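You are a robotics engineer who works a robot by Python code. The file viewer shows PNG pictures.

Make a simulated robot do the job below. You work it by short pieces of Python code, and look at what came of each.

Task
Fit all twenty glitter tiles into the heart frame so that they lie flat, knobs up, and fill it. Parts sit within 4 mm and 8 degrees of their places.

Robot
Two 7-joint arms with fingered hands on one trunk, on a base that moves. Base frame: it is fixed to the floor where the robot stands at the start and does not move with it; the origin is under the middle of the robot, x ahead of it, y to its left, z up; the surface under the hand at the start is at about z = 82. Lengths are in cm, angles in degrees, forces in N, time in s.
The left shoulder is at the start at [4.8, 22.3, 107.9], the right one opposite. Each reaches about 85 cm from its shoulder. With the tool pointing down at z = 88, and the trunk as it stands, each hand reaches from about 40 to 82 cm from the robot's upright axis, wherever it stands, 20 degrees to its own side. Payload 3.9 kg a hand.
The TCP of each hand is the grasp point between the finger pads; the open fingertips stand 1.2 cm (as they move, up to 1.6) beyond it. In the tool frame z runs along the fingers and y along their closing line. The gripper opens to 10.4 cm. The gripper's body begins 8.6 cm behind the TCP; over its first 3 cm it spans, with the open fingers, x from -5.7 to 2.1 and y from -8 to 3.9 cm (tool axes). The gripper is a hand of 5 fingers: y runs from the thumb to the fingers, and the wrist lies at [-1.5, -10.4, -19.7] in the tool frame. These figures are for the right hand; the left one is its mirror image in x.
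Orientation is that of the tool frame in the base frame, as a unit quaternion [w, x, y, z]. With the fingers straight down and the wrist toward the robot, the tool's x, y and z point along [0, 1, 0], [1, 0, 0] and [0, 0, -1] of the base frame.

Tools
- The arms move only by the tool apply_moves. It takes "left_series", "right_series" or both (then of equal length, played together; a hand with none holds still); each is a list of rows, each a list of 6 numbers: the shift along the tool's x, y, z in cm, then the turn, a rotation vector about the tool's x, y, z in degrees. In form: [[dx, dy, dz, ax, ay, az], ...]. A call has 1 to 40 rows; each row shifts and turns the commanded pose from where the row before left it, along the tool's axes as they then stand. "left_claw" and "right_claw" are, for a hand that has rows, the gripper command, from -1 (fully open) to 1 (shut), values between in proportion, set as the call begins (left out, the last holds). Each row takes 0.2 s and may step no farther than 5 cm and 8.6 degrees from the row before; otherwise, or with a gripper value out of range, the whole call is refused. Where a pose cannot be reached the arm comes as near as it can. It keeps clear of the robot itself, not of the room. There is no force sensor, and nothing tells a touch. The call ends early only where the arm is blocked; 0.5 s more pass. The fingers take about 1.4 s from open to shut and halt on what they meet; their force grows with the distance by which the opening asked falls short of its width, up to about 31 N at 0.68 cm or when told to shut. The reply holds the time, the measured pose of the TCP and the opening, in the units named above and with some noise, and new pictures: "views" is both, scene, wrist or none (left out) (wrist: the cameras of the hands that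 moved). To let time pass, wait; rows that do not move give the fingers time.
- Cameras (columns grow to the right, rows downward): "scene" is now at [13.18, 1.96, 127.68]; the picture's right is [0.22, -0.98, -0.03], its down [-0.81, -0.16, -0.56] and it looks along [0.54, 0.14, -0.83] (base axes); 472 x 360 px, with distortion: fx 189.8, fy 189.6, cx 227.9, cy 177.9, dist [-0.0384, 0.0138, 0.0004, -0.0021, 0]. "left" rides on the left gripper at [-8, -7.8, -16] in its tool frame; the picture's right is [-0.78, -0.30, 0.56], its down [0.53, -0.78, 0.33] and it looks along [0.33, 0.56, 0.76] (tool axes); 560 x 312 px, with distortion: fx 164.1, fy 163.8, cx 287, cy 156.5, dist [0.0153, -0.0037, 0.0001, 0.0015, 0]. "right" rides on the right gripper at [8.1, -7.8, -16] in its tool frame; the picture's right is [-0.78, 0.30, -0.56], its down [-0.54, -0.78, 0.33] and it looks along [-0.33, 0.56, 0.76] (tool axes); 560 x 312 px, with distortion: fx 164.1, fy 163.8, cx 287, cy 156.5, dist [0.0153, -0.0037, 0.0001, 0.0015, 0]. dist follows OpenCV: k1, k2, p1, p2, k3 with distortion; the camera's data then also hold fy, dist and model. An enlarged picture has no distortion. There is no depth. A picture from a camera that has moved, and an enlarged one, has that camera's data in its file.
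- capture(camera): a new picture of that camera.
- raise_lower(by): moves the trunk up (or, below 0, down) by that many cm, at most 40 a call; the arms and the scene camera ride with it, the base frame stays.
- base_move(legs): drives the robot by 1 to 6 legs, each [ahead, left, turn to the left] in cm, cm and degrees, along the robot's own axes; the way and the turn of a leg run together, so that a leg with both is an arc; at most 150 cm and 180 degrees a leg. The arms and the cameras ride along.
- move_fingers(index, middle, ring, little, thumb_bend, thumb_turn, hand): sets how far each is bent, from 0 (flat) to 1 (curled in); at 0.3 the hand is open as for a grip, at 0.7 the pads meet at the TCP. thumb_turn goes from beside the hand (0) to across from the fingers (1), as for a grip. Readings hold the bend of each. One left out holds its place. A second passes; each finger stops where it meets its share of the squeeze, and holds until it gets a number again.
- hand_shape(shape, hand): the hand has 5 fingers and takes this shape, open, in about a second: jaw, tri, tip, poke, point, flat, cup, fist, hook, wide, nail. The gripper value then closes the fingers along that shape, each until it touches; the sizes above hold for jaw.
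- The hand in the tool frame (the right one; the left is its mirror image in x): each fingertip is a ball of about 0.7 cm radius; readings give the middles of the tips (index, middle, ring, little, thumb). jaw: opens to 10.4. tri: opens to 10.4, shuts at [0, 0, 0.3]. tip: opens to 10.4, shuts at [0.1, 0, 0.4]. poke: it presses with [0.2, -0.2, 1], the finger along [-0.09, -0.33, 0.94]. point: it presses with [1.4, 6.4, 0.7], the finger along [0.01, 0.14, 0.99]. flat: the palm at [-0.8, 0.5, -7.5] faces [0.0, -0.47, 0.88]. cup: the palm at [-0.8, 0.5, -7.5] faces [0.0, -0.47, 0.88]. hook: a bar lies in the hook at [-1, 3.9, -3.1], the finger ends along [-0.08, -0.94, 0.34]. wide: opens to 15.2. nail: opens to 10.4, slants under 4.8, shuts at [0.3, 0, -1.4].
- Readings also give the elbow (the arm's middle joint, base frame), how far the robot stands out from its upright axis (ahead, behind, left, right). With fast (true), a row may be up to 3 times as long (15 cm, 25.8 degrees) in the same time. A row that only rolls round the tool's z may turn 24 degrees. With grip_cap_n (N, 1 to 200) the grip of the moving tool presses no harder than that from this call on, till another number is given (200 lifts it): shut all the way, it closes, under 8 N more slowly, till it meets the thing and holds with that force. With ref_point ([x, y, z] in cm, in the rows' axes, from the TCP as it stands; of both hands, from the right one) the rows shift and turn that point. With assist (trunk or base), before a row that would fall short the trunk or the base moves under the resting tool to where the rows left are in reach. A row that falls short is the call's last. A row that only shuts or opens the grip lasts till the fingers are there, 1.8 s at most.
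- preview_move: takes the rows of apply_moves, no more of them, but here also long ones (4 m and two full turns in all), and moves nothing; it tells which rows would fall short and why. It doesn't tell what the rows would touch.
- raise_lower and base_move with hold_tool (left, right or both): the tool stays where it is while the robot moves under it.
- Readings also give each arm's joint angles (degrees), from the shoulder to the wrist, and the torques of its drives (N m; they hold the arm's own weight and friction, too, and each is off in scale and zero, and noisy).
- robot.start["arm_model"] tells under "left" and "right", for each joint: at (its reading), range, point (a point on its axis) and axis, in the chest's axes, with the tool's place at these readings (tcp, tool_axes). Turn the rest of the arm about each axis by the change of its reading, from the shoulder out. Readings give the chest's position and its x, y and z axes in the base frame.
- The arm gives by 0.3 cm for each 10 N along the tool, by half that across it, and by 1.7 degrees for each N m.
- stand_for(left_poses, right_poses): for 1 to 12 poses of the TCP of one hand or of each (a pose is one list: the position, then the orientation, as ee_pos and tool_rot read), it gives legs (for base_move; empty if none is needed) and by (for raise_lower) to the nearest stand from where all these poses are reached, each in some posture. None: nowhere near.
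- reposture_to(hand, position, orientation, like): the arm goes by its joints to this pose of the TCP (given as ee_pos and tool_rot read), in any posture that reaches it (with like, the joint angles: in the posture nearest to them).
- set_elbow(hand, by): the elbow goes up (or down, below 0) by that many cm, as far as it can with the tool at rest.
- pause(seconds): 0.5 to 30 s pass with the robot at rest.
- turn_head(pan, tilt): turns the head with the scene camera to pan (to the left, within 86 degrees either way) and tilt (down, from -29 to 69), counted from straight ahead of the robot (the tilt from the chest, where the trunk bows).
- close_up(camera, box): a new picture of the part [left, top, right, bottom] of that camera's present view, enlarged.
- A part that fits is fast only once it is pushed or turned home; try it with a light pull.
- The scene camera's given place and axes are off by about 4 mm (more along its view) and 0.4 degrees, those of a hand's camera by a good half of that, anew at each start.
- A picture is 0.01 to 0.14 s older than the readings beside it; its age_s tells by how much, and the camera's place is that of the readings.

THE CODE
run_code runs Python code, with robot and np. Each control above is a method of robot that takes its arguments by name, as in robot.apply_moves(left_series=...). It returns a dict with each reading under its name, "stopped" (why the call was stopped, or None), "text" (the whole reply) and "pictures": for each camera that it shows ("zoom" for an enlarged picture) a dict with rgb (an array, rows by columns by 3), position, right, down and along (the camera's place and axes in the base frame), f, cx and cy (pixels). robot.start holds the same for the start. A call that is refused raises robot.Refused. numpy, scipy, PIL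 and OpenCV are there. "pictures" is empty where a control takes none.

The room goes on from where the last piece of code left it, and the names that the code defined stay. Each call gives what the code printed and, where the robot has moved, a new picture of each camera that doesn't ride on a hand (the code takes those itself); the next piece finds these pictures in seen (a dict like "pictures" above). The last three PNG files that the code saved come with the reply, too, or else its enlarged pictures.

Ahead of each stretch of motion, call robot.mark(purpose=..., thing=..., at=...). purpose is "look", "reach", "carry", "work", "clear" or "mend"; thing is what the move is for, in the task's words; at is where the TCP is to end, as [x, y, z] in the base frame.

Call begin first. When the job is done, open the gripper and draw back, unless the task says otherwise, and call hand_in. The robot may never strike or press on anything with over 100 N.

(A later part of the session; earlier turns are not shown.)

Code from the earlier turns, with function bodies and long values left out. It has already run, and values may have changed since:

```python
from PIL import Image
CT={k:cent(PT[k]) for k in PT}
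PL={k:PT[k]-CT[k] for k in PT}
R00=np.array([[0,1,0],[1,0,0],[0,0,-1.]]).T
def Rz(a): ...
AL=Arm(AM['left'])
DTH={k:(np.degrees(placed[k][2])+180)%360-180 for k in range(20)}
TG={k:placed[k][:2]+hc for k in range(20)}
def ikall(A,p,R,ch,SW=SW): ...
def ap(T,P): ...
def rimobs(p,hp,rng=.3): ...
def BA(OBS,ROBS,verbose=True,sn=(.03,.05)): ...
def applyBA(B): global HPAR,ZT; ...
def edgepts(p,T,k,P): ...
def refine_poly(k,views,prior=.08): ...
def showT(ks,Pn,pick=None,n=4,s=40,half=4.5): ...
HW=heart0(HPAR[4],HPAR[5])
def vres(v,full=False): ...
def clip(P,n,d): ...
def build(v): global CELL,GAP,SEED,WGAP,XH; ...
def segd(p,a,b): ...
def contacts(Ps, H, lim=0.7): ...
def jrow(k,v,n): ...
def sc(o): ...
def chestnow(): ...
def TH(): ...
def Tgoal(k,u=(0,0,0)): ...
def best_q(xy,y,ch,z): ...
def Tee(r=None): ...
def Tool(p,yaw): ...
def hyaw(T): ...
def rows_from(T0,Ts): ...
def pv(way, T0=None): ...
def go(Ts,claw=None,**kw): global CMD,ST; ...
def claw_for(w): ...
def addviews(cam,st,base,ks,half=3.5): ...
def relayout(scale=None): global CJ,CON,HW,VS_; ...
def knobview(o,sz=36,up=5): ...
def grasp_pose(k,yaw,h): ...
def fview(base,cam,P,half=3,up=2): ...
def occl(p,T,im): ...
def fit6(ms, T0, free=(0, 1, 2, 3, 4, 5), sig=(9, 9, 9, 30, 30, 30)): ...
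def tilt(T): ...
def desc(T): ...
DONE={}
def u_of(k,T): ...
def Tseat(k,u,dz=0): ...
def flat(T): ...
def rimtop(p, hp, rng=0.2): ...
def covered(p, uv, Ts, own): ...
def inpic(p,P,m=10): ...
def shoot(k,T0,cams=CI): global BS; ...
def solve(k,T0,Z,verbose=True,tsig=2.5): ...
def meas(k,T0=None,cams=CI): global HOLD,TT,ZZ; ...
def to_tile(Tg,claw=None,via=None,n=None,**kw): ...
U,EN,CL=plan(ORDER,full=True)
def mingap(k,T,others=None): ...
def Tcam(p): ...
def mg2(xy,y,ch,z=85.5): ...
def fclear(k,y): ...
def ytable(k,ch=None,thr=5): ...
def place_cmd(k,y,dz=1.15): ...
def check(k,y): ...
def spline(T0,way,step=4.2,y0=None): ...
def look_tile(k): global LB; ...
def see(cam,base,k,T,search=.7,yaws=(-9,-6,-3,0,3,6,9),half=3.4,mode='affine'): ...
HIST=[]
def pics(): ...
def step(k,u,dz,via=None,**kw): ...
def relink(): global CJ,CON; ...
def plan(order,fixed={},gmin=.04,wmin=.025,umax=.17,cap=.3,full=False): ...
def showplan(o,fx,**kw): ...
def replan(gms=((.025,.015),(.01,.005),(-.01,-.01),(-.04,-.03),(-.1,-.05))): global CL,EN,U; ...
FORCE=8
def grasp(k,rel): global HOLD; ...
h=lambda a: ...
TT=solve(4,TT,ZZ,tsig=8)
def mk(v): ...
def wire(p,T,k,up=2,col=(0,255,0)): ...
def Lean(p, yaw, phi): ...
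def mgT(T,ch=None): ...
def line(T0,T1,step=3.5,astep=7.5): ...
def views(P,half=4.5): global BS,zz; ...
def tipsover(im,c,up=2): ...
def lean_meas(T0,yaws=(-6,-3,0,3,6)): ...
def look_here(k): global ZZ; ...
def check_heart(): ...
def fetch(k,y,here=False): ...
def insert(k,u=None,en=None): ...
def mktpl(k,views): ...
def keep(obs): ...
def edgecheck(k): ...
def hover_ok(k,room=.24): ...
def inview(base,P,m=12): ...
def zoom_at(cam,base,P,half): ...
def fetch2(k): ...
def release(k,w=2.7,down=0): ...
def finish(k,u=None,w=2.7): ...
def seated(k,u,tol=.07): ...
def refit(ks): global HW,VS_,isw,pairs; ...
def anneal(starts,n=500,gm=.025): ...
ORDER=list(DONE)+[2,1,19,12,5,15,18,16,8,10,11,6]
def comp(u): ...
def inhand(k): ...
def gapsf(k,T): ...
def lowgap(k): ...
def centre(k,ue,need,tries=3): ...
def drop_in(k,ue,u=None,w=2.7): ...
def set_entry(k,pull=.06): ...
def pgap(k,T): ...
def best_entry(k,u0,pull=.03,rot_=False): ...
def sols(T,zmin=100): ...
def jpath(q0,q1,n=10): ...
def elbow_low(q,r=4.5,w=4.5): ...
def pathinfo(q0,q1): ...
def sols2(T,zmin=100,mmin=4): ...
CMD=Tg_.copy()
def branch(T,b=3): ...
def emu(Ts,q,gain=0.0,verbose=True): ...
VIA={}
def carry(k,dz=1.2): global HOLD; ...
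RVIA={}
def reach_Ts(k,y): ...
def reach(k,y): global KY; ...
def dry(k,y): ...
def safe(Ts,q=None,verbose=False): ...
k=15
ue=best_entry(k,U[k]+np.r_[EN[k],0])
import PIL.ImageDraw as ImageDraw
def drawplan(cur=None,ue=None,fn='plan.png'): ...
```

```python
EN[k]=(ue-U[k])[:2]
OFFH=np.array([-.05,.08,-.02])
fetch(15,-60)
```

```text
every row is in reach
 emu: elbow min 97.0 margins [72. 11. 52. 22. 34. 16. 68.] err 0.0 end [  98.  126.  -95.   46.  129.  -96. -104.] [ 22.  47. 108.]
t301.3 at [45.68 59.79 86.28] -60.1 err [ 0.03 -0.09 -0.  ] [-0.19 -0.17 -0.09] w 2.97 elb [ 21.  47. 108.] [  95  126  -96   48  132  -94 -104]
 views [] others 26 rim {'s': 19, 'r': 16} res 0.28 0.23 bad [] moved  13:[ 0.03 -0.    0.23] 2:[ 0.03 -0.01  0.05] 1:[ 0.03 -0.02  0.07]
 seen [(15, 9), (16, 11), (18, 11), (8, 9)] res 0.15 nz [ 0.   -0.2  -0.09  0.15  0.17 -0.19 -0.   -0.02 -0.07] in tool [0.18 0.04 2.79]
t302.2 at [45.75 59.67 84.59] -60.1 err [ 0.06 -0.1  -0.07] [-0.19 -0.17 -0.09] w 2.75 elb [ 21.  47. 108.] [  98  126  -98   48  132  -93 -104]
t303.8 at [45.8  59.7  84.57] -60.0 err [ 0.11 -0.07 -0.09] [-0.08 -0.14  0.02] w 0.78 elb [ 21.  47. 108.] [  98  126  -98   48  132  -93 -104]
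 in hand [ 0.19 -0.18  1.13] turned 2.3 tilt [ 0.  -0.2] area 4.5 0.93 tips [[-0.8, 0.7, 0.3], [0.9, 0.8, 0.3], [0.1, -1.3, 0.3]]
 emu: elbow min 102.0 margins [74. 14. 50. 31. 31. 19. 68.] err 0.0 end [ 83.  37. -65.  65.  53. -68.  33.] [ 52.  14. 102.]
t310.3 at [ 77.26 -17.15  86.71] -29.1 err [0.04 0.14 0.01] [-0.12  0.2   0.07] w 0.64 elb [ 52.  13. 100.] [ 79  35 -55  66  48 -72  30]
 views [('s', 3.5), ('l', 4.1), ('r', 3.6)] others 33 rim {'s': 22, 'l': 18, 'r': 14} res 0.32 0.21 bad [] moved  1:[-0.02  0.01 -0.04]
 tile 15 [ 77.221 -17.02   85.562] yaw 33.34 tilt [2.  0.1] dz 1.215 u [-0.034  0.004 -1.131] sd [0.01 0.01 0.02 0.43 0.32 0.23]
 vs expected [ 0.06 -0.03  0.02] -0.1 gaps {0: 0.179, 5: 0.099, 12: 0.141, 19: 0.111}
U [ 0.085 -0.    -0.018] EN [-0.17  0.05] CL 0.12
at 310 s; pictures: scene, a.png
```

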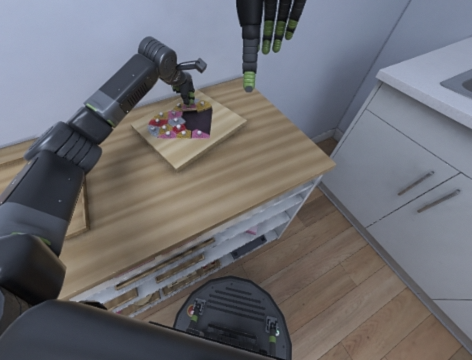

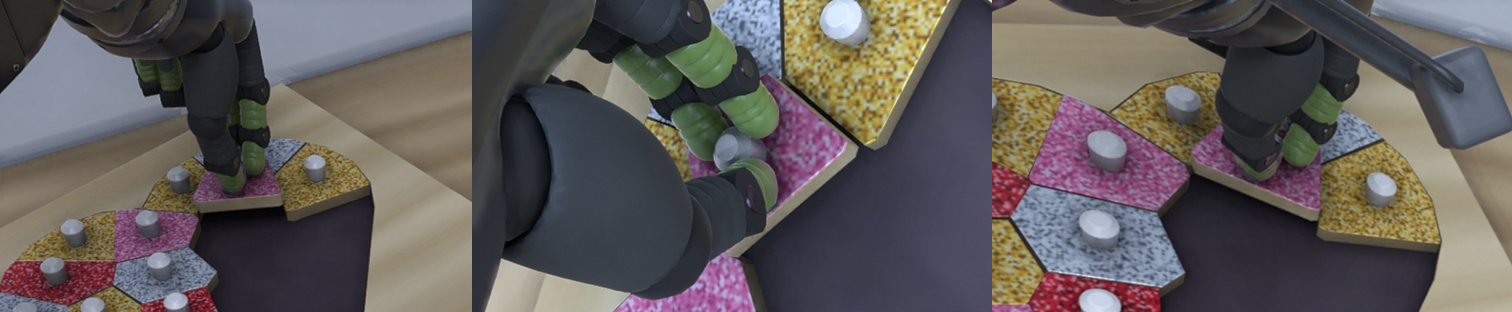

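```python
if hover_ok(15,.1) and centre(15,ue,.075): drop_in(15,ue)
```

```text
t311.2 at [ 77.07 -17.26  86.47] -28.9 err [-0.05  0.    0.01] [-0.02 -0.2   0.11] w 0.64 elb [ 52.  14. 100.] [ 78  36 -56  69  45 -71  32]
 views [('s', 3.0), ('l', 3.9), ('r', 2.7)] others 33 rim {'s': 22, 'l': 17, 'r': 14} res 0.31 0.22 bad [] moved 
 tile 15 [ 77.144 -16.913  85.313] yaw 33.44 tilt [-0.1 -0.3] dz 0.966 u [-0.067  0.131 -1.032] sd [0.01 0.01 0.02 0.47 0.34 0.25]
 asked [-0.06  0.03 -0.24] miss [-0.01  0.08 -0.01] -0.01 gaps {0: 0.062, 5: 0.198, 12: 0.257, 19: 0.068}
t311.6 at [ 77.16 -17.27  86.46] -29.1 err [ 0.03  0.07 -0.02] [-0.19  0.07 -0.07] w 0.64 elb [ 52.  14. 100.] [ 78  36 -56  69  46 -71  32]
 views [('s', 3.1), ('l', 4.2), ('r', 3.2)] others 33 rim {'s': 22, 'l': 17, 'r': 14} res 0.31 0.26 bad [] moved 
 tile 15 [ 77.111 -17.019  85.379] yaw 33.37 tilt [0.2 0.1] dz 1.032 u [-0.136  0.044 -1.108] sd [0.01 0.01 0.02 0.45 0.33 0.23]
 asked [ 0.01 -0.08  0.01] miss [-0.05 -0.03  0.05] -0.09 gaps {0: 0.163, 5: 0.089, 12: 0.233, 19: 0.175}
t312.4 at [ 77.15 -17.23  85.91] -29.1 err [-0.03  0.08 -0.03] [-0.14  0.32 -0.15] w 0.64 elb [51. 14. 99.] [ 77  36 -56  68  46 -70  32]
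 views [('s', 3.0), ('l', 4.3), ('r', 3.1)] others 33 rim {'s': 22, 'l': 13, 'r': 15} res 0.3 0.24 bad [] moved 
 tile 15 [ 77.162 -16.959  84.804] yaw 33.43 tilt [0.3 0.2] dz 0.457 u [-0.067  0.082 -1.047] sd [0.01 0.01 0.02 0.45 0.33 0.23]
 asked [ 0.05  0.03 -0.53] miss [ 0.    0.03 -0.04] -0.02 gaps {0: 0.116, 5: 0.151, 12: 0.218, 19: 0.107}
t313.1 at [ 77.29 -17.35  85.44] -29.1 err [-0.05 -0.01 -0.04] [-0.06 -0.08 -0.17] w 0.64 elb [51. 14. 99.] [ 77  36 -56  68  45 -70  32]
 views [('s', 2.9), ('l', 4.2), ('r', 3.2)] others 32 rim {'s': 11, 'l': 13, 'r': 15} res 0.37 0.36 bad [] moved  19:[ 0.03  0.04 -0.56]
 tile 15 [ 77.367 -17.011  84.344] yaw 33.46 tilt [-0.1  0.1] dz -0.003 u [ 0.106 -0.04  -1.019] sd [0.01 0.01 0.02 0.47 0.36 0.25]
 asked [ 0.17 -0.02 -0.46] miss [ 0.03 -0.03 -0.  ] 0.0 gaps {0: 0.22, 5: 0.114, 12: 0.009, 19: 0.112}
t313.7 at [ 77.27 -17.36  85.49] -28.9 err [-0.07 -0.02  0.01] [ 0.04 -0.02 -0.01] w 0.5 elb [51. 14. 99.] [ 77  36 -56  68  45 -70  32]
t315.5 at [ 77.27 -17.33  85.41] -28.9 err [-0.07  0.01 -0.07] [ 0.04 -0.02 -0.01] w 2.77 elb [51. 14. 99.] [ 77  36 -56  68  45 -70  32]
 views [('s', 3.8), ('l', 7.8), ('r', 4.4)] others 33 rim {'s': 11, 'l': 12, 'r': 15} res 0.36 0.34 bad [] moved 
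 tile 15 [ 77.324 -16.976  84.347] yaw 33.49 tilt [ 0.1 -0.1] dz 0.0 u [ 0.078  0.008 -0.985] sd [0.01 0.01 0.02 0.37 0.27 0.17]
 release moved [-0.04  0.03  0.  ] 0.03 gaps {0: 0.179, 5: 0.143, 12: 0.065, 19: 0.11}
 knob in tool [ 0.22 -0.14  1.13] tips [[-0.9, 2.1, 0.4], [0.9, 2.0, 0.4], [-0.1, -2.2, 0.2]]
plan gm 0.025 18:0.28 16:0.27 8:0.30 10:0.30 11:0.17 6:0.17
at 315 s; pictures: scene, a.png
```

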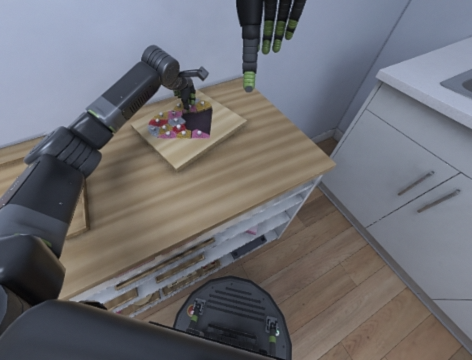

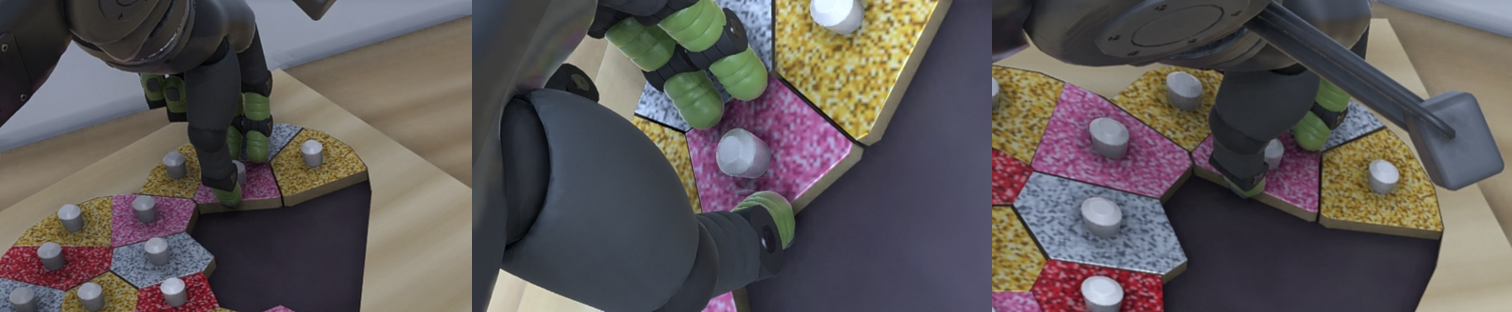

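```python
k=18;ytable(18)
def swtab(p,y):
    r=ikall(AL,np.array(p,float),Rz(y)@R00,chestnow(),np.arange(20,150,10.))
    if r is None: print(p,y,'out');return
    Q,M,el=r;lim=lambda b,i:int(np.argmin(np.minimum(Q[b,i]-AL.rg[:,0],AL.rg[:,1]-Q[b,i])+[0,0,0,10,0,0,0]))+1
    print(np.round(p),round(y),' '.join(f"{el[i,2]:.0f}:{M[b,i]:.0f}j{lim(b,i)}({Q[b,i,0]:.0f})" for i in range(len(el)) for b in [1 if M[1,i]>M[3,i] else 3]))
for y in (-30,0,30,60,75,90): swtab([*CT[18],86],y)
for y in (-30,0,30,60): swtab([56,32,90],y)
for y in (-30,0,30): swtab([63,22,90],y)
print()
for y in (-40,0,40,70,90): swtab([*CT[16],86],y)
```

```text
18 [47.4 33.8] [ 73.4 -15.4] -113 30>-83:6/48/1.4 50>-63:10/61/0.8 60>-53:11/61/0.6 70>-43:13/58/0.6 80>-33:15/54/0.7 90>-23:18/52/0.9 100>-13:17/46/0.7 110>-3:9/44/0.6 160>47:6/24/1.6 170>57:12/22/1.7
[47. 34. 86.] -30 81:-2j6(-11) 83:7j6(-21) 86:16j6(-30) 89:25j6(-40) 93:16j1(-50) 97:6j1(-60) 102:-1j2(110) 107:-1j2(100) 111:-0j2(90) 116:0j2(80) 120:1j2(69) 124:1j2(59) 127:-6j5(49)
[47. 34. 86.] 0 80:1j6(-10) 82:8j6(-20) 85:17j6(-30) 88:17j4(-40) 92:16j1(-50) 97:6j1(-60) 102:-4j2(110) 107:-3j2(100) 111:-2j2(90) 116:-1j2(79) 121:-1j2(69) 125:-1j2(58) 128:-0j2(48)
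[47. 34. 86.] 30 79:-5j6(-7) 81:-0j6(-16) 84:5j6(-26) 88:11j4(-36) 92:11j4(-47) 97:9j1(-57) 101:3j2(112) 106:4j2(100) 112:5j2(89) 116:5j2(77) 121:5j2(66) 125:4j2(54) 129:3j2(43)
[47. 34. 86.] 60 79:-17j6(-1) 81:-16j6(-10) 84:-14j6(-19) 88:-10j6(-29) 92:-5j6(-40) 97:1j6(-52) 101:7j6(115) 106:11j4(101) 112:11j4(87) 116:11j4(72) 121:11j4(58) 125:11j4(45) 129:10j2(33)
[47. 34. 86.] 75 80:-23j6(3) 82:-25j6(-6) 85:-24j6(-15) 88:-21j6(-25) 92:-16j6(-36) 97:-10j6(-48) 102:-3j6(-63) 107:5j6(101) 111:13j6(85) 116:14j4(68) 121:14j4(53) 125:14j4(40) 128:13j2(28)
[47. 34. 86.] 90 80:-29j6(6) 82:-32j6(-2) 85:-32j6(-10) 88:-30j6(-20) 92:-25j6(-31) 97:-18j6(-44) 102:-11j6(-60) 107:-3j6(102) 111:6j6(83) 116:15j6(64) 121:18j4(48) 125:18j4(34) 128:15j2(23)
[56 32 90] -30 85:0j6(-2) 87:8j6(-13) 89:17j6(-24) 92:25j6(-35) 96:18j1(-48) 100:16j2(120) 104:16j2(108) 109:16j2(95) 113:15j2(83) 118:14j2(71) 122:12j2(59) 125:10j2(48) 128:-2j5(38)
[56 32 90] 0 83:-1j6(-0) 85:6j6(-11) 88:13j6(-22) 92:21j6(-34) 95:20j1(-46) 100:16j2(121) 104:16j2(108) 109:16j2(95) 114:15j2(82) 118:13j2(70) 122:11j2(58) 126:8j2(47) 130:5j2(37)
[56 32 90] 30 83:-9j6(6) 85:-5j6(-4) 88:-0j6(-15) 91:5j6(-27) 95:12j6(-40) 99:19j6(126) 104:23j4(110) 109:23j4(95) 114:21j2(79) 118:19j2(65) 123:15j2(53) 127:12j2(41) 130:7j2(31)
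[56 32 90] 60 83:-20j6(15) 85:-20j6(6) 88:-18j6(-3) 91:-14j6(-14) 95:-9j6(-27) 100:-3j6(-44) 104:4j6(115) 109:12j6(93) 114:20j6(73) 118:26j4(56) 123:23j2(42) 126:17j2(31) 130:12j2(21)
[63 22 90] -30 85:4j6(16) 87:11j6(7) 90:18j6(-2) 93:26j6(-14) 96:35j6(-27) 100:33j2(136) 104:35j2(115) 109:36j2(93) 113:34j2(72) 118:30j2(55) 122:26j2(41) 125:21j2(30) 128:16j2(20)
[63 22 90] 0 84:-0j6(18) 86:5j6(11) 89:10j6(2) 92:17j6(-8) 96:24j6(-21) 100:28j1(142) 104:32j4(119) 109:32j4(92) 114:32j4(68) 118:32j2(50) 122:26j2(36) 126:20j2(25) 129:14j2(17)
[63 22 90] 30 84:-10j6(25) 86:-8j6(19) 89:-5j6(13) 92:-1j6(6) 96:4j6(-3) 100:10j6(-17) 104:17j6(-45) 109:25j6(88) 114:31j4(51) 118:31j4(32) 122:29j2(21) 126:22j2(13) 129:14j2(7)

[46. 51. 86.] -40 88:-5j6(-22) 89:2j6(-30) 91:9j6(-39) 94:16j6(-47) 97:11j1(-55) 100:4j2(116) 103:4j2(108) 107:4j2(100) 110:4j2(92) 114:5j2(84) 117:6j2(75) 120:2j5(67) 122:-11j5(58)
[46. 51. 86.] 0 84:8j6(-20) 86:15j6(-29) 89:22j6(-37) 91:20j1(-46) 95:12j1(-54) 99:3j1(-63) 103:-6j1(-72) 107:-6j2(100) 111:-5j2(91) 115:-4j2(83) 119:-3j2(74) 122:-1j2(65) 125:-2j5(56)
[46. 51. 86.] 40 82:8j6(-15) 84:13j6(-24) 87:18j6(-34) 90:23j1(-43) 94:14j1(-52) 98:4j1(-62) 102:-5j1(-71) 107:-5j2(100) 111:-4j2(90) 115:-3j2(81) 120:-3j2(72) 123:-1j2(62) 126:-0j2(52)
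[46. 51. 86.] 70 82:-0j6(-10) 84:1j6(-20) 87:4j6(-30) 90:8j6(-40) 94:13j6(-50) 98:6j1(-60) 102:2j2(110) 107:3j2(100) 111:3j2(90) 116:4j2(79) 120:4j2(69) 123:5j2(58) 127:5j2(48)
[46. 51. 86.] 90 82:-7j6(-7) 84:-8j6(-16) 87:-7j6(-26) 90:-4j6(-37) 94:-0j6(-47) 98:5j6(-58) 102:9j2(111) 107:10j2(100) 111:10j2(89) 115:10j2(78) 120:10j2(66) 123:10j2(55) 126:9j2(44)
at 315 s; pictures: none, as the robot has not moved
```

```python
RVIA[18]=[([62,21,90],-5),([55,29,90],30)];VIA[18]=[([55,29,90.5],30),([62,18,90.5],-5)]
dry(18,88)
Ts,g=reach_Ts(18,88);safe(Ts,verbose=True)
print(U[18],EN[18],CL[18]);ue=best_entry(18,U[18]+np.r_[EN[18],0],.12);drawplan(18,ue)
```

```text
emu: elbow min 99.0 margins [90. 22. 76.  6. 91. 15. 27.] err 0.0 end [ 60. 121. -71. 136.  71. -97. 145.] [ 27.  45. 118.]
 emu: elbow min 100.0 margins [90. 22. 75.  6. 90. 15. 27.] err 0.0 end [ 77.  42. -60.  81.  47. -74.  43.] [ 52.  17. 100.]
18 88 True True every row is in reach
[ 77. -17.  86.] -29 [ 77.  36. -56.  68.  45. -70.  32.] [52. 14. 99.] 0.0
[ 77. -17.  87.] -29 [ 78.  36. -55.  68.  45. -71.  31.] [ 52.  14. 100.] 0.0
[ 77. -16.  90.] -28 [ 80.  37. -55.  71.  46. -75.  32.] [ 52.  14. 101.] 0.0
[74. -9. 90.] -23 [ 74.  51. -52.  90.  48. -80.  41.] [ 51.  22. 100.] 0.0
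[71. -1. 90.] -19 [ 68.  65. -49. 104.  52. -80.  48.] [ 48.  30. 102.] 0.0
[68.  7. 90.] -14 [ 63.  82. -49. 114.  57. -75.  54.] [ 43.  37. 105.] 0.0
[65. 15. 90.] -9 [ 61. 100. -54. 122.  62. -64.  58.] [ 37.  42. 111.] 0.0
[61. 22. 90.] 1 [ 63. 115. -62. 127.  63. -57.  65.] [ 30.  45. 116.] 0.0
[58. 26. 90.] 16 [ 64. 121. -65. 133.  60. -64.  80.] [ 26.  45. 117.] 0.0
[55. 29. 90.] 32 [ 64. 124. -66. 136.  60. -72.  94.] [ 25.  45. 118.] 0.0
[53. 30. 90.] 48 [ 63. 125. -65. 138.  62. -82. 108.] [ 25.  45. 118.] 0.0
[51. 32. 90.] 64 [ 63. 124. -64. 138.  67. -91. 121.] [ 25.  45. 118.] 0.0
[48. 33. 90.] 80 [ 62. 123. -65. 137.  72. -99. 134.] [ 26.  45. 118.] 0.0
[47. 34. 87.] 88 [ 61. 121. -69. 136.  72. -98. 144.] [ 27.  45. 118.] 0.0
[47. 34. 86.] 88 [ 60. 121. -71. 136.  71. -97. 145.] [ 27.  45. 118.] 0.0
 emu: elbow min 99.0 margins [90. 22. 76.  6. 91. 15. 27.] err 0.0 end [ 60. 121. -71. 136.  71. -97. 145.] [ 27.  45. 118.]
[ 0.06980222 -0.         -0.        ] [-0.31530107 -0.04474433] 0.2796120150827854
 entry [-0.57 -0.2  -0.  ] {5: 0.571, 9: 0.445, 15: 0.442}
at 315 s; pictures: scene, plan.png
```

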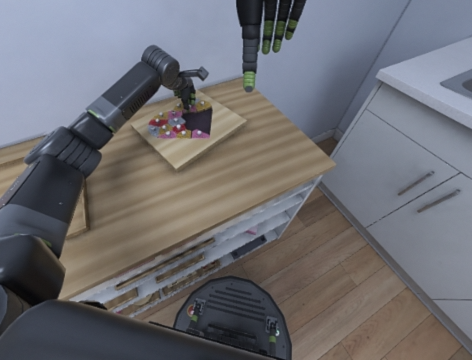

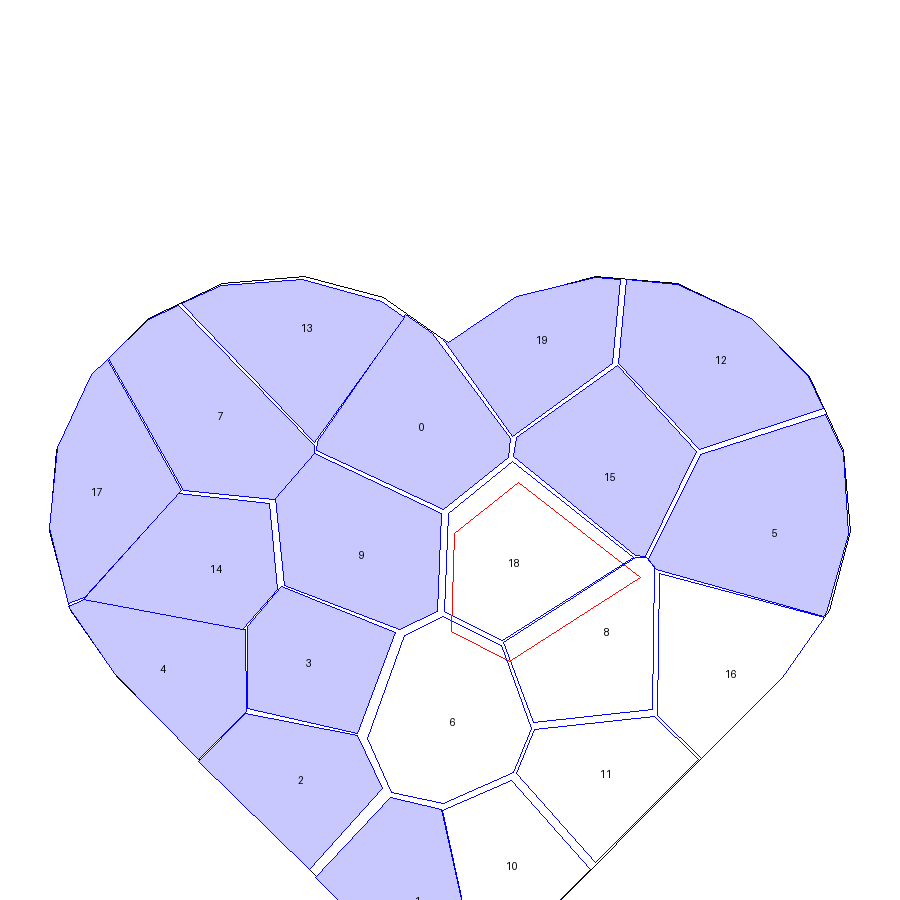

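```python
RVIA[18]=[([64,22,90],-5),([56,33,90],35)];VIA[18]=[([56,33,90.5],35),([64,20,90.5],-5)]
EN[18]=(ue-U[18])[:2]
if fetch(18,88) and HIST[-1][0]==18 and hover_ok(18): finish(18)
```

```text
every row is in reach
 emu: elbow min 99.0 margins [90. 20. 77.  8. 90. 16. 27.] err 0.0 end [ 60. 121. -70. 136.  71. -97. 145.] [ 27.  45. 118.]
t322.1 at [47.35 33.87 86.3 ] 87.8 err [-0.08  0.    0.02] [ 0.    0.11 -0.18] w 2.77 elb [ 28.  44. 119.] [ 55 121 -67 137  72 -96 146]
 views [] others 28 rim {'s': 19, 'r': 16} res 0.29 0.2 bad [] moved 
 seen [(18, 11), (8, 11), (16, 10), (11, 9), (6, 14)] res 0.26 nz [-0.18 -0.02  0.11  0.07 -0.01 -0.12  0.02  0.    0.02] in tool [-0.08 -0.27  2.83]
t323.1 at [47.65 33.77 84.63] 87.8 err [-0.05  0.11  0.01] [ 0.    0.11 -0.18] w 2.72 elb [ 29.  44. 118.] [ 55 118 -70 136  69 -95 148]
t324.6 at [47.64 33.76 84.66] 87.8 err [-0.06  0.1   0.04] [ 0.    0.11 -0.18] w 0.68 elb [ 29.  45. 118.] [ 55 118 -70 136  69 -95 148]
 in hand [ 0.16 -0.17  1.17] turned 5.1 tilt [-1.  -0.1] area 5.3 0.93 tips [[-0.9, 0.7, 0.4], [0.8, 0.7, 0.4], [-0.1, -1.4, 0.3]]
 emu: elbow min 100.0 margins [91. 20. 78.  8. 90. 16. 25.] err 0.0 end [ 77.  41. -58.  79.  49. -74.  36.] [ 51.  17. 100.]
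t331.1 at [ 73.03 -16.01  86.72] -30.5 err [-0.02  0.09 -0.01] [-0.1  -0.06  0.13] w 0.41 elb [51. 17. 99.] [ 75  40 -55  80  47 -76  36]
 views [('s', 8.3), ('l', 5.8), ('r', 6.4)] others 38 rim {'s': 11, 'l': 21, 'r': 23} res 0.29 0.23 bad [] moved  17:[ 0.02 -0.01 -0.01] 7:[ 0.02 -0.   -0.  ] 0:[ 0.02 -0.01  0.01] 9:[ 0.02 -0.01  0.01] 3:[ 0.02 -0.01 -0.01] 1:[ 0.03 -0.01  0.02] 19:[ 0.03 -0.01  0.01] 12:[ 0.03 -0.01  0.04] 5:[ 0.03 -0.01 -0.02] 15:[ 0.04 -0.01  0.05]
 tile 18 [ 72.843 -15.657  85.571] yaw -113.22 tilt [1.  0.6] dz 1.224 u [-0.604 -0.083  0.298] sd [0.01 0.01 0.01 0.25 0.28 0.14]
 vs expected [-0.07  0.1   0.02] 0.3 gaps {9: 0.298, 15: 0.564}
U [ 0.07 -0.   -0.  ] EN [-0.64 -0.2 ] CL 0.28
 goal [ 0.07 -0.   -0.  ] {0: 0.175, 5: 0.457, 9: 0.196, 15: 0.098}
t332.7 at [ 73.5  -15.66  85.54] -30.8 err [-0.12  0.13  0.03] [-0.02  0.31  0.11] w 0.33 elb [51. 17. 98.] [ 74  40 -55  79  46 -74  35]
 views [('s', 7.7), ('l', 5.3), ('r', 6.0)] others 38 rim {'s': 11, 'l': 13, 'r': 23} res 0.28 0.14 bad [] moved 
 tile 18 [ 73.423 -15.395  84.349] yaw -111.71 tilt [-0.1 -0. ] dz 0.002 u [ 0.032 -0.049  1.81 ] sd [0.01 0.01 0.01 0.26 0.29 0.15]
 asked [ 0.6   0.32 -1.22] miss [-0.02 -0.06  0.  ] 1.81 gaps {0: 0.191, 5: 0.449, 9: 0.212, 15: 0.019}
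t333.3 at [ 73.58 -15.6   85.46] -32.8 err [-0.05  0.14 -0.05] [-0.32 -0.31 -0.04] w 0.33 elb [51. 17. 98.] [ 74  41 -55  80  47 -73  33]
 views [('s', 7.6), ('l', 5.3), ('r', 5.8)] others 39 rim {'s': 11, 'l': 18, 'r': 23} res 0.24 0.19 bad [] moved 
 tile 18 [ 73.448 -15.302  84.354] yaw -112.03 tilt [-0.  0.] dz 0.007 u [0.088 0.03  1.487] sd [0.01 0.01 0.01 0.26 0.29 0.15]
 asked [ 0.02  0.06 -0.  ] miss [0.01 0.03 0.01] 1.49 gaps {0: 0.109, 5: 0.533, 9: 0.143, 15: 0.037}
not seated
at 333 s; pictures: scene, a.png
```

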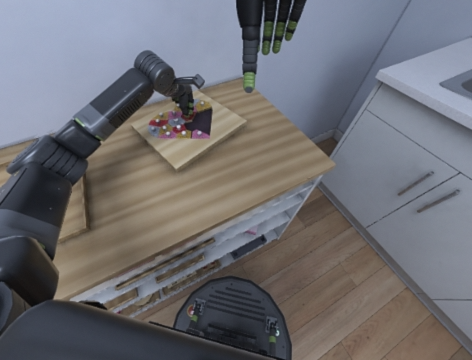

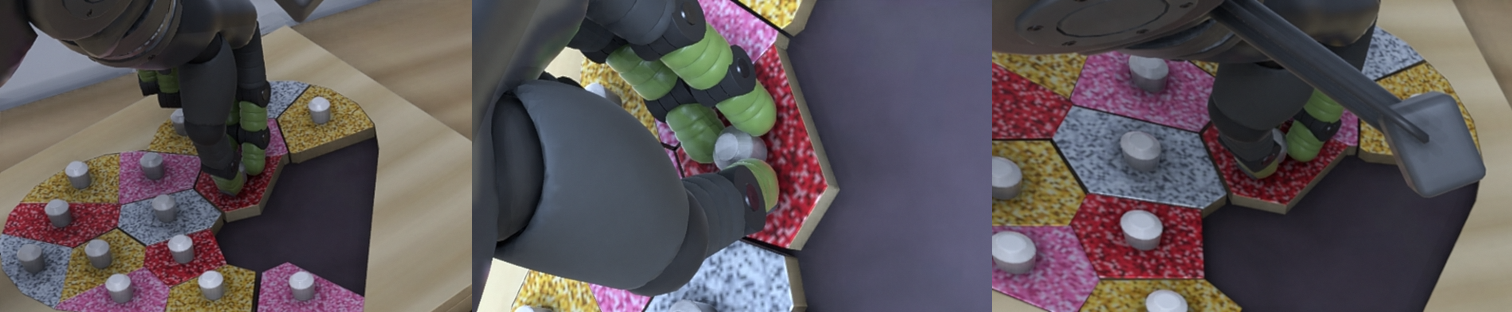

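```python
def whatif(k,T):
    fx={j:u_of(j,Tj) for j,Tj in DONE.items()};fx[k]=u_of(k,T)
    o=[j for j in ORDER if j in fx]+[j for j in ORDER if j not in fx]
    r=plan(o,fx,gmin=.025,wmin=.015,umax=.19,full=True)
    print(None if r is None else {j:round(float(r[2][j]),3) for j in o if j not in fx})
whatif(18,TT);whatif(18,Tseat(18,U[18]))
```

```text
{16: 0.271, 8: 0.3, 10: 0.3, 11: 0.163, 6: 0.163}
{16: 0.271, 8: 0.3, 10: 0.3, 11: 0.163, 6: 0.166}
at 333 s; pictures: none, as the robot has not moved
```

```python
release(18,2.7,0)
k=16;ch=chestnow()
print([(y,round(mg2(CT[k],y,ch,84.7)),round(mg2(CT[k],y,ch,90)),round(mg2(TG[k],y+DTH[k],ch))) for y in list(range(-65,-25,5))+list(range(70,110,5))])
print(U[16],EN[16],CL[16])
```

```text
t333.9 at [ 73.59 -15.63  85.46] -32.8 err [-0.04  0.11 -0.05] [-0.28 -0.16 -0.03] w 0.44 elb [51. 17. 98.] [ 74  41 -55  80  47 -73  33]
t335.7 at [ 73.56 -15.58  85.5 ] -32.6 err [-0.07  0.16 -0.01] [-0.32 -0.31  0.12] w 2.95 elb [51. 17. 98.] [ 74  41 -55  80  47 -73  33]
 views [('s', 6.8), ('l', 9.3), ('r', 6.3)] others 37 rim {'s': 11, 'l': 15, 'r': 23} res 0.22 0.19 bad [] moved  15:[ 0.05 -0.07  0.28]
 tile 18 [ 73.352 -15.256  84.348] yaw -112.50 tilt [-0. -0.] dz 0.001 u [0.016 0.107 1.02 ] sd [0.01 0.01 0.01 0.22 0.3  0.13]
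 release moved [-0.1   0.05 -0.01] -0.47 gaps {0: 0.13, 5: 0.558, 9: 0.075, 15: 0.248}
 knob in tool [ 0.15 -0.27  1.24] tips [[-1.0, 2.1, 0.4], [0.8, 2.1, 0.3], [0.0, -2.3, 0.4]]
plan gm 0.025 16:0.24 8:0.30 10:0.30 11:0.16 6:0.12
[(-65, 14, 13, -50), (-60, 13, 12, -50), (-55, 11, 10, -50), (-50, 10, 9, -50), (-45, 9, 7, -50), (-40, 7, 6, 15), (-35, 6, 4, 22), (-30, 5, 3, 28), (70, 7, 4, 36), (75, 8, 5, 33), (80, 9, 7, 31), (85, 10, 9, 28), (90, 12, 10, 22), (95, 13, 11, 15), (100, 15, 13, -50), (105, 16, 13, -50)]
[-0.         -0.03982625 -0.00061607] [-0.11253253  0.42364251] 0.24067635263043347
at 336 s; pictures: scene, a.png
```

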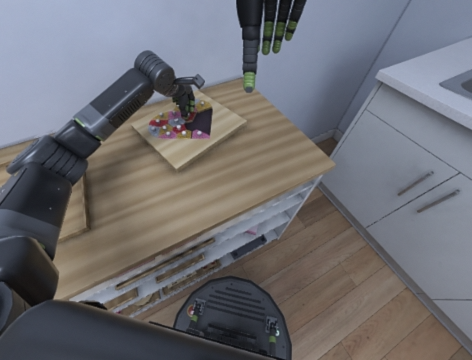

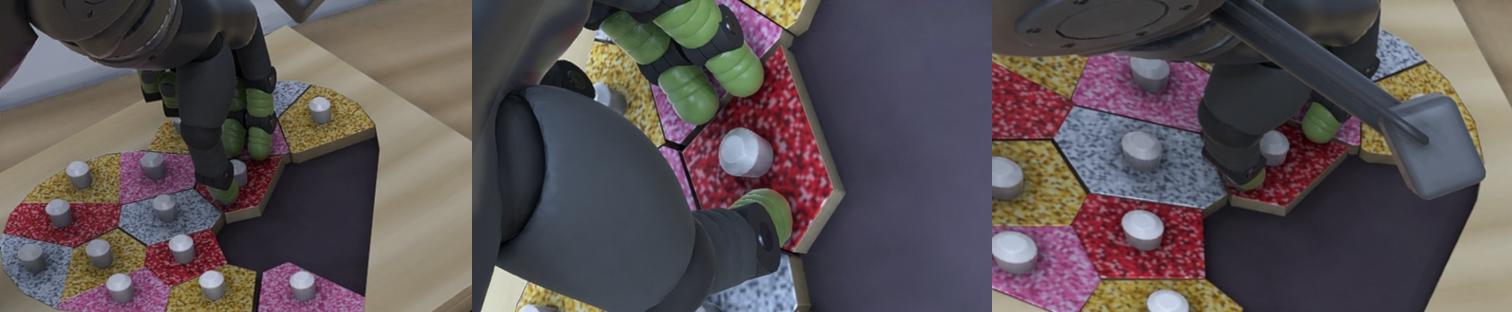

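```python
u18=u_of(18,DONE[18]);print(u18,{j:U[j].round(3) for j in (16,8,10,11,6)})
for d in ([.05,0,0],[.1,0,0],[.14,0,0],[.1,-.08,0]):
    T=Tseat(18,u18+d);print(d,mingap(18,T),end=' ');whatif(18,T)
drawplan(16,U[16]+np.r_[EN[16],0])
RVIA[16]=[([64,22,90],-10),([56,42,90],30)];VIA[16]=[([56,42,90.5],30),([64,20,90.5],-5),([69,-5,90.5],5)]
dry(16,85)
Ts,g=reach_Ts(16,85);safe(Ts,verbose=True)
RVIA[16]=[([58,40,90],-40)];VIA[16]=[([58,40,90.5],-40)]
dry(16,-37)
```

```text
[0.01583164 0.10673489 0.01770921] {16: array([-0.   , -0.04 , -0.001]), 8: array([ 0.129,  0.003, -0.   ]), 10: array([-0.103,  0.054, -0.   ]), 11: array([-0., -0., -0.]), 6: array([-0.   , -0.   ,  0.018])}
[0.05, 0, 0] {0: 0.092, 5: 0.579, 9: 0.073, 15: 0.209} {16: 0.241, 8: 0.3, 10: 0.3, 11: 0.163, 6: 0.142}
[0.1, 0, 0] {0: 0.053, 9: 0.072, 15: 0.17} {16: 0.241, 8: 0.3, 10: 0.3, 11: 0.163, 6: 0.162}
[0.14, 0, 0] {0: 0.022, 9: 0.071, 15: 0.139} {16: 0.24, 8: 0.3, 10: 0.3, 11: 0.164, 6: 0.166}
[0.1, -0.08, 0] {0: 0.103, 5: 0.529, 9: 0.152, 15: 0.12} {16: 0.24, 8: 0.3, 10: 0.3, 11: 0.164, 6: 0.166}
 emu: elbow min 99.0 margins [93.  6. 58. 22. 93. 35. 59.] err 0.0 end [ 67. 138. -89. 118.  63. -73. 113.] [ 17.  45. 120.]
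 emu: elbow min 102.0 margins [80.  6. 57. 21. 96.  9. 58.] err 0.0 end [ 87.  13. -70.  47.  33. -99.  92.] [ 49.   0. 103.]
16 85 True True every row is in reach
[ 74. -16.  86.] -33 [ 74.  41. -55.  79.  47. -73.  33.] [51. 17. 99.] 0.0
[ 74. -16.  87.] -33 [ 75.  41. -54.  79.  48. -74.  32.] [51. 17. 99.] 0.0
[ 73. -15.  90.] -32 [ 77.  42. -54.  81.  49. -77.  32.] [ 52.  17. 100.] 0.0
[71. -7. 90.] -28 [ 72.  55. -51.  95.  52. -80.  39.] [ 50.  25. 100.] 0.0
[69.  1. 90.] -23 [ 66.  69. -48. 106.  56. -78.  44.] [ 47.  32. 102.] 0.0
[67.  9. 90.] -18 [ 61.  86. -48. 114.  62. -70.  48.] [ 42.  39. 107.] 0.0
[65. 16. 90.] -13 [ 60. 102. -55. 118.  68. -58.  49.] [ 36.  43. 112.] 0.0
[63. 24. 90.] -5 [ 61. 116. -63. 120.  71. -50.  50.] [ 29.  45. 116.] 0.0
[60. 32. 90.] 9 [ 64. 126. -71. 122.  69. -48.  59.] [ 24.  45. 118.] 0.0
[57. 39. 90.] 24 [ 65. 134. -77. 121.  67. -49.  66.] [ 20.  45. 120.] 0.0
[54. 43. 90.] 40 [ 66. 137. -80. 121.  65. -54.  77.] [ 18.  45. 120.] 0.0
[52. 46. 90.] 55 [ 66. 139. -81. 122.  64. -62.  89.] [ 17.  45. 121.] 0.0
[49. 49. 90.] 71 [ 66. 140. -82. 121.  65. -69. 100.] [ 16.  44. 121.] 0.0
[46. 51. 88.] 85 [ 67. 140. -86. 119.  66. -74. 110.] [ 16.  45. 120.] 0.0
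[46. 51. 86.] 85 [ 67. 138. -89. 118.  63. -73. 113.] [ 17.  45. 120.] 0.0
[46. 51. 86.] 85 [ 67. 138. -89. 118.  63. -73. 113.] [ 17.  45. 120.] 0.0
 emu: elbow min 99.0 margins [93.  6. 58. 22. 93. 35. 59.] err 0.0 end [ 67. 138. -89. 118.  63. -73. 113.] [ 17.  45. 120.]
 emu: elbow min 99.0 margins [ 77.   3.  52.  31.  36.  37. 104.] err 0.0 end [ 93. 144. -95.  88. 128. -65. -68.] [ 11.  46. 110.]
 emu: elbow min 104.0 margins [ 77.   3.  51.  37.  34.  43. 104.] err 0.0 end [ 88.  27. -67.  39.  98. -69. -50.] [ 52.   8. 104.]
16 -37 True True every row is in reach
at 336 s; pictures: scene, plan.png
```

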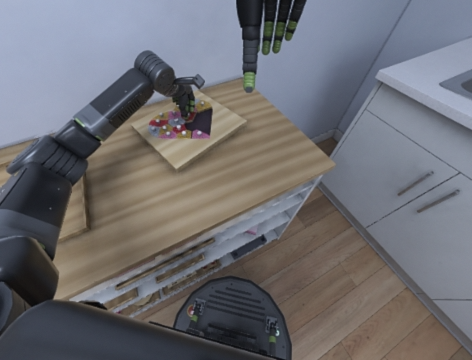

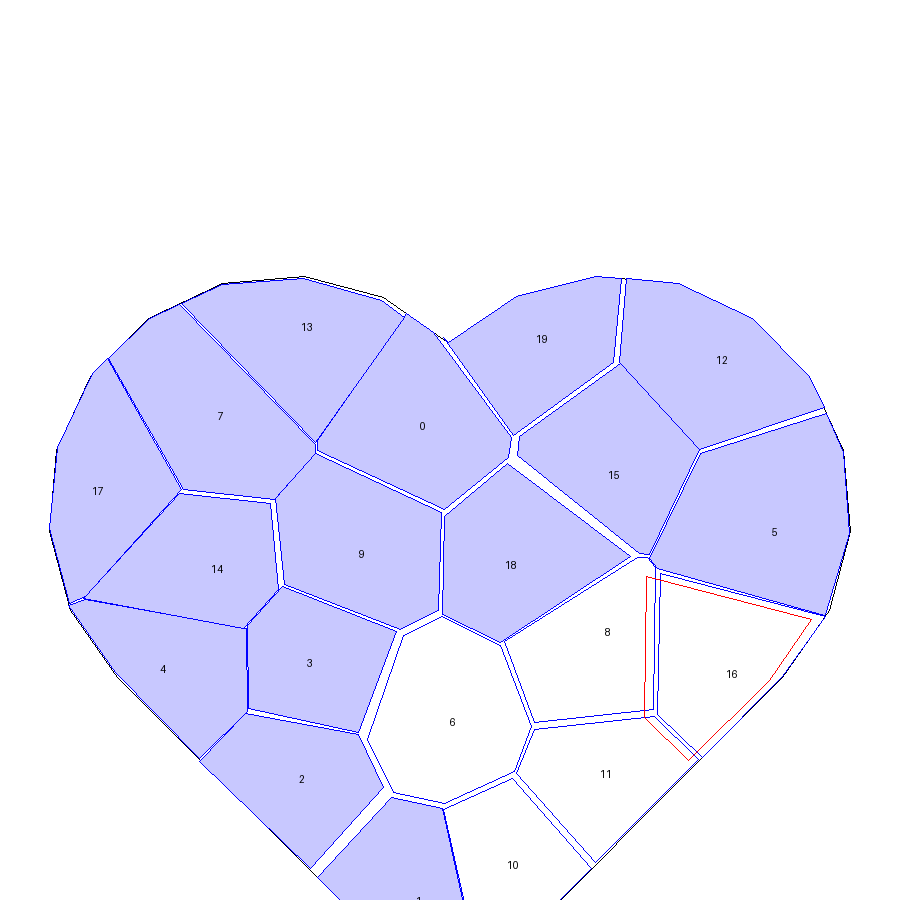

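```python
RVIA[16]=[([65,22,90],-10),([57,43,90],35)];VIA[16]=[([57,43,90.5],35),([65,20,90.5],-5),([69,-5,90.5],5)]
ue=best_entry(16,U[16]+np.r_[EN[16],0]*1.5,.08);EN[16]=(ue-U[16])[:2]
if fetch(16,86) and HIST[-1][0]==16: print(hover_ok(16))
```

```text
entry [-0.22  0.8  -0.04] {5: 0.459, -1: 0.459}
every row is in reach
 emu: elbow min 99.0 margins [93.  7. 58. 24. 93. 35. 58.] err 0.0 end [ 66. 138. -89. 118.  64. -73. 114.] [ 17.  45. 120.]
t342.5 at [46.3  51.29 86.33] 86.0 err [0.05 0.07 0.05] [-0.11  0.   -0.01] w 2.81 elb [ 18.  44. 122.] [ 61 138 -87 118  65 -70 116]
 views [] others 30 rim {'s': 19, 'r': 16} res 0.32 0.22 bad [] moved 
 seen [(16, 9), (11, 10), (10, 9), (6, 15)] res 0.27 nz [-0.18 -0.15  0.07  0.14  0.05 -0.07 -0.    0.01  0.05] in tool [-0.04 -0.24  2.81]
t343.5 at [46.39 51.13 84.55] 86.0 err [-0.09  0.09 -0.09] [-0.11  0.   -0.01] w 2.64 elb [ 19.  45. 121.] [ 62 136 -90 118  63 -69 118]
t344.7 at [46.53 51.05 84.62] 86.0 err [ 0.05  0.01 -0.02] [-0.11  0.   -0.01] w 1.09 elb [ 19.  45. 121.] [ 62 136 -90 118  63 -69 118]
 in hand [ 0.27 -0.14  1.21] turned -0.4 tilt [-0.2  0. ] area 4.8 0.93 tips [[-0.8, 1.5, 0.4], [0.8, 1.1, 0.4], [0.1, -1.3, 0.3]]
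 emu: elbow min 101.0 margins [81.  7. 58. 23. 96.  8. 54.] err 0.0 end [  87.   12.  -66.   46.   30. -101.   91.] [ 49.   0. 103.]
carry not safe
U [-0.    -0.04  -0.001] EN [-0.22  0.84] CL 0.24
at 345 s; pictures: scene, a.png
```

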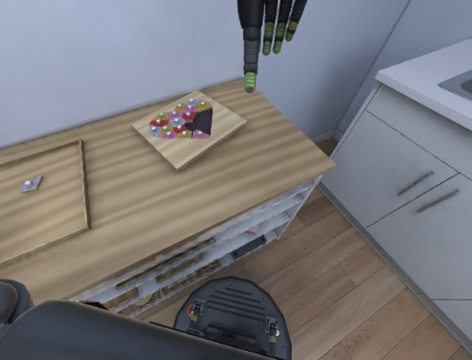

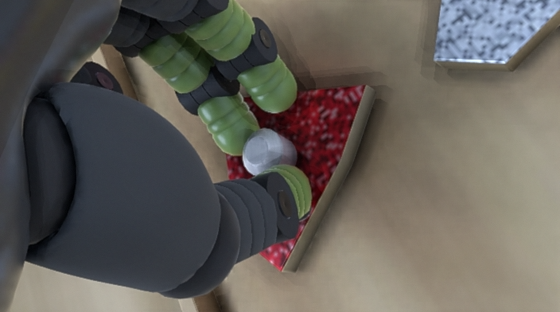

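```python
r_=robot.capture(camera='left');print({a:r_.get(a) for a in ('t','left_fingertips','left_bend','left_grip_width','left_ee_pos')})
print(inhand(16))
```

```text
{'t': None, 'left_fingertips': None, 'left_bend': None, 'left_grip_width': None, 'left_ee_pos': None}
 in hand [ 0.27 -0.14  1.21] turned 0.0 tilt [-0.1 -0. ] area 4.8 0.94 tips [[-0.8, 1.5, 0.4], [0.8, 1.1, 0.4], [0.1, -1.3, 0.3]]
True
at 345 s; pictures: a.png
```

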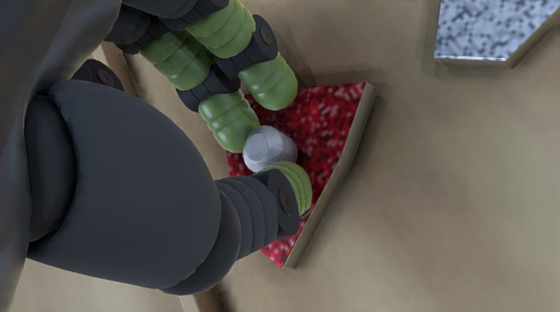

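```python
p1=Tseat(16,U[16])[:3,3]
robot.mark(purpose='carry',thing='glitter tile',at=[float(p1[0]),float(p1[1]),85.5])
Ts=[]
for dz in (.12,.25,.4):
    T=CMD.copy();T[2,3]+=dz;Ts.append(T)
go(Ts,1.0,grip_cap_n=FORCE);print(inhand(16))
```

```text
t345.8 at [46.41 51.09 84.95] 86.0 err [-0.07  0.05 -0.09] [-0.11  0.   -0.01] w 0.85 elb [ 19.  44. 121.] [ 61 136 -89 118  64 -69 118]
 in hand [0.21 0.1  1.19] turned 9.8 tilt [-0.7 -0.3] area 4.3 0.95 tips [[-0.8, 1.2, 0.3], [0.9, 1.0, 0.4], [-0.1, -1.0, 0.3]]
True
at 346 s; pictures: scene, a.png
```

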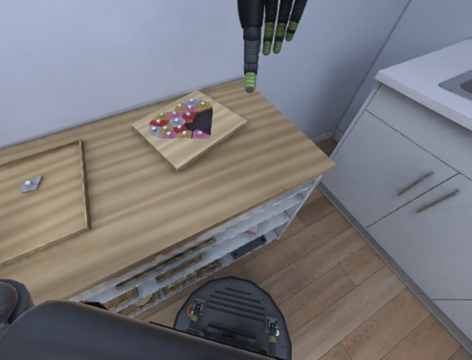

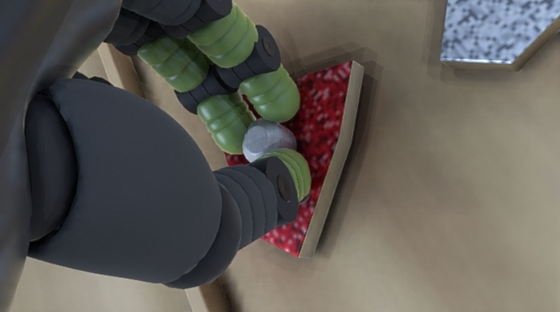

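```python
carry(16)
if HIST[-1][0]==16: print(hover_ok(16),u_of(16,TT)-(U[16]+np.r_[EN[16],0]))
```

```text
emu: elbow min 101.0 margins [83.  7. 59. 23. 95. 10. 55.] err 0.0 end [ 85.  16. -65.  55.  30. -99.  85.] [ 50.   3. 102.]
t352.3 at [ 72.28 -21.91  86.8 ] 22.0 err [-0.03  0.08  0.04] [-0.16 -0.03 -0.02] w 0.98 elb [ 50.   3. 100.] [  82   16  -58   57   24 -101   82]
 views [('s', 5.7), ('l', 4.0)] others 24 rim {'s': 22, 'l': 15, 'r': 12} res 0.26 0.21 bad [] moved 
 tile 16 [ 72.361 -21.61   85.568] yaw -59.96 tilt [-0.4 -0.9] dz 1.221 u [-0.048  0.838 -5.79 ] sd [0.01 0.01 0.01 0.3  0.52 0.23]
 vs expected [0.14 0.1  0.02] -5.8 gaps {5: 0.187, 15: 0.464, 18: 0.48, -1: 0.423}
True [ 0.16941049  0.04045196 -0.10042554]
at 352 s; pictures: scene, a.png
```

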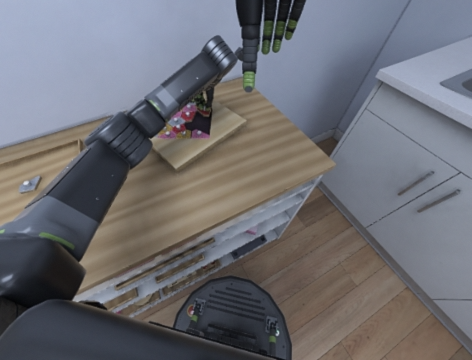

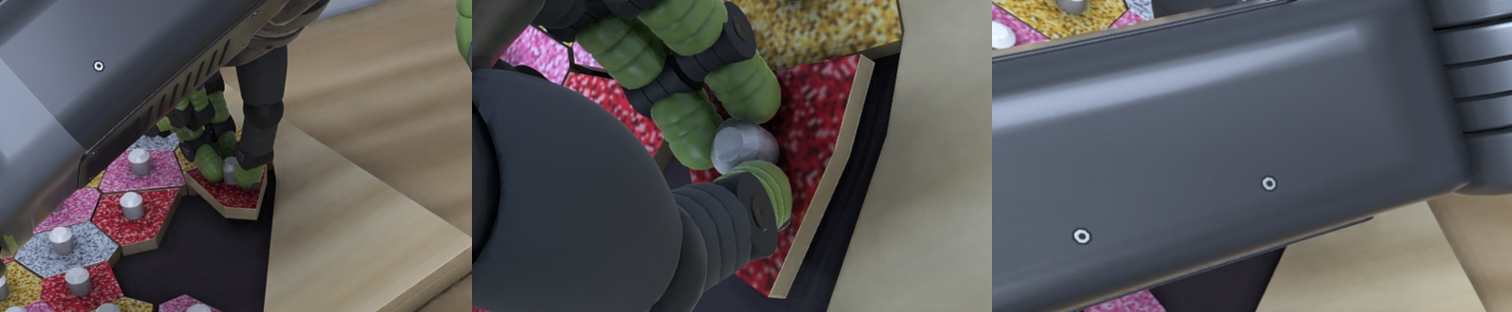

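```python
finish(16)
```

```text
goal [-0.    -0.04  -0.001] {5: 0.013, -1: 0.015}
t354.3 at [ 72.71 -22.73  85.55] 27.7 err [-0.    0.04  0.01] [-0.07  0.25 -0.05] w 1.02 elb [ 48.   1. 101.] [  83   12  -57   50   22 -100   86]
 views [('s', 5.8), ('l', 4.1)] others 24 rim {'s': 14, 'l': 8, 'r': 8} res 0.26 0.1 bad [] moved 
 tile 16 [ 72.611 -22.368  84.449] yaw -54.90 tilt [ 1.3 -0.9] dz 0.103 u [-0.089  0.041 -0.737] sd [0.01 0.01 0.01 0.3  0.52 0.23]
 asked [ 0.36 -0.8  -1.22] miss [-0.11  0.04  0.1 ] -0.7 gaps {5: 0.158, -1: -0.005}
t354.9 at [ 72.85 -22.73  85.53] 28.3 err [0.04 0.07 0.08] [ 0.1  -0.03 -0.22] w 1.05 elb [ 49.   1. 100.] [  83   13  -59   51   23 -100   88]
 views [('s', 5.7), ('l', 4.0)] others 23 rim {'s': 14, 'l': 7, 'r': 8} res 0.29 0.11 bad [] moved 
 tile 16 [ 72.783 -22.398  84.335] yaw -55.06 tilt [-0.1  0.1] dz -0.012 u [ 0.061 -0.05  -0.889] sd [0.01 0.01 0.01 0.31 0.53 0.24]
 asked [ 0.11 -0.04 -0.1 ] miss [ 0.06  0.01 -0.01] -0.85 gaps {5: 0.024, 15: 0.572, -1: -0.002}
t355.5 at [ 72.83 -22.72  85.58] 28.3 err [0.02 0.08 0.13] [ 0.16  0.07 -0.22] w 0.89 elb [ 49.   1. 100.] [  83   13  -59   51   23 -100   88]
t357.1 at [ 72.82 -22.75  85.57] 28.2 err [0.01 0.05 0.12] [ 0.16  0.07 -0.32] w 3.15 elb [ 49.   1. 101.] [  83   13  -59   51   23 -100   88]
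 views [('s', 8.1), ('l', 8.2)] others 23 rim {'s': 14, 'l': 7, 'r': 8} res 0.29 0.13 bad [] moved 
 tile 16 [ 72.775 -22.401  84.333] yaw -54.75 tilt [ 0. -0.] dz -0.014 u [ 0.052 -0.049 -0.587] sd [0.01 0.01 0.01 0.27 0.32 0.16]
 release moved [-0.01 -0.   -0.  ] 0.3 gaps {5: 0.018, -1: 0.009}
 knob in tool [0.19 0.07 1.16] tips [[-1.0, 2.0, 0.4], [0.7, 2.5, 0.4], [0.1, -2.4, 0.3]]
plan gm 0.025 8:0.30 10:0.30 11:0.17 6:0.12
at 357 s; pictures: scene, a.png
```

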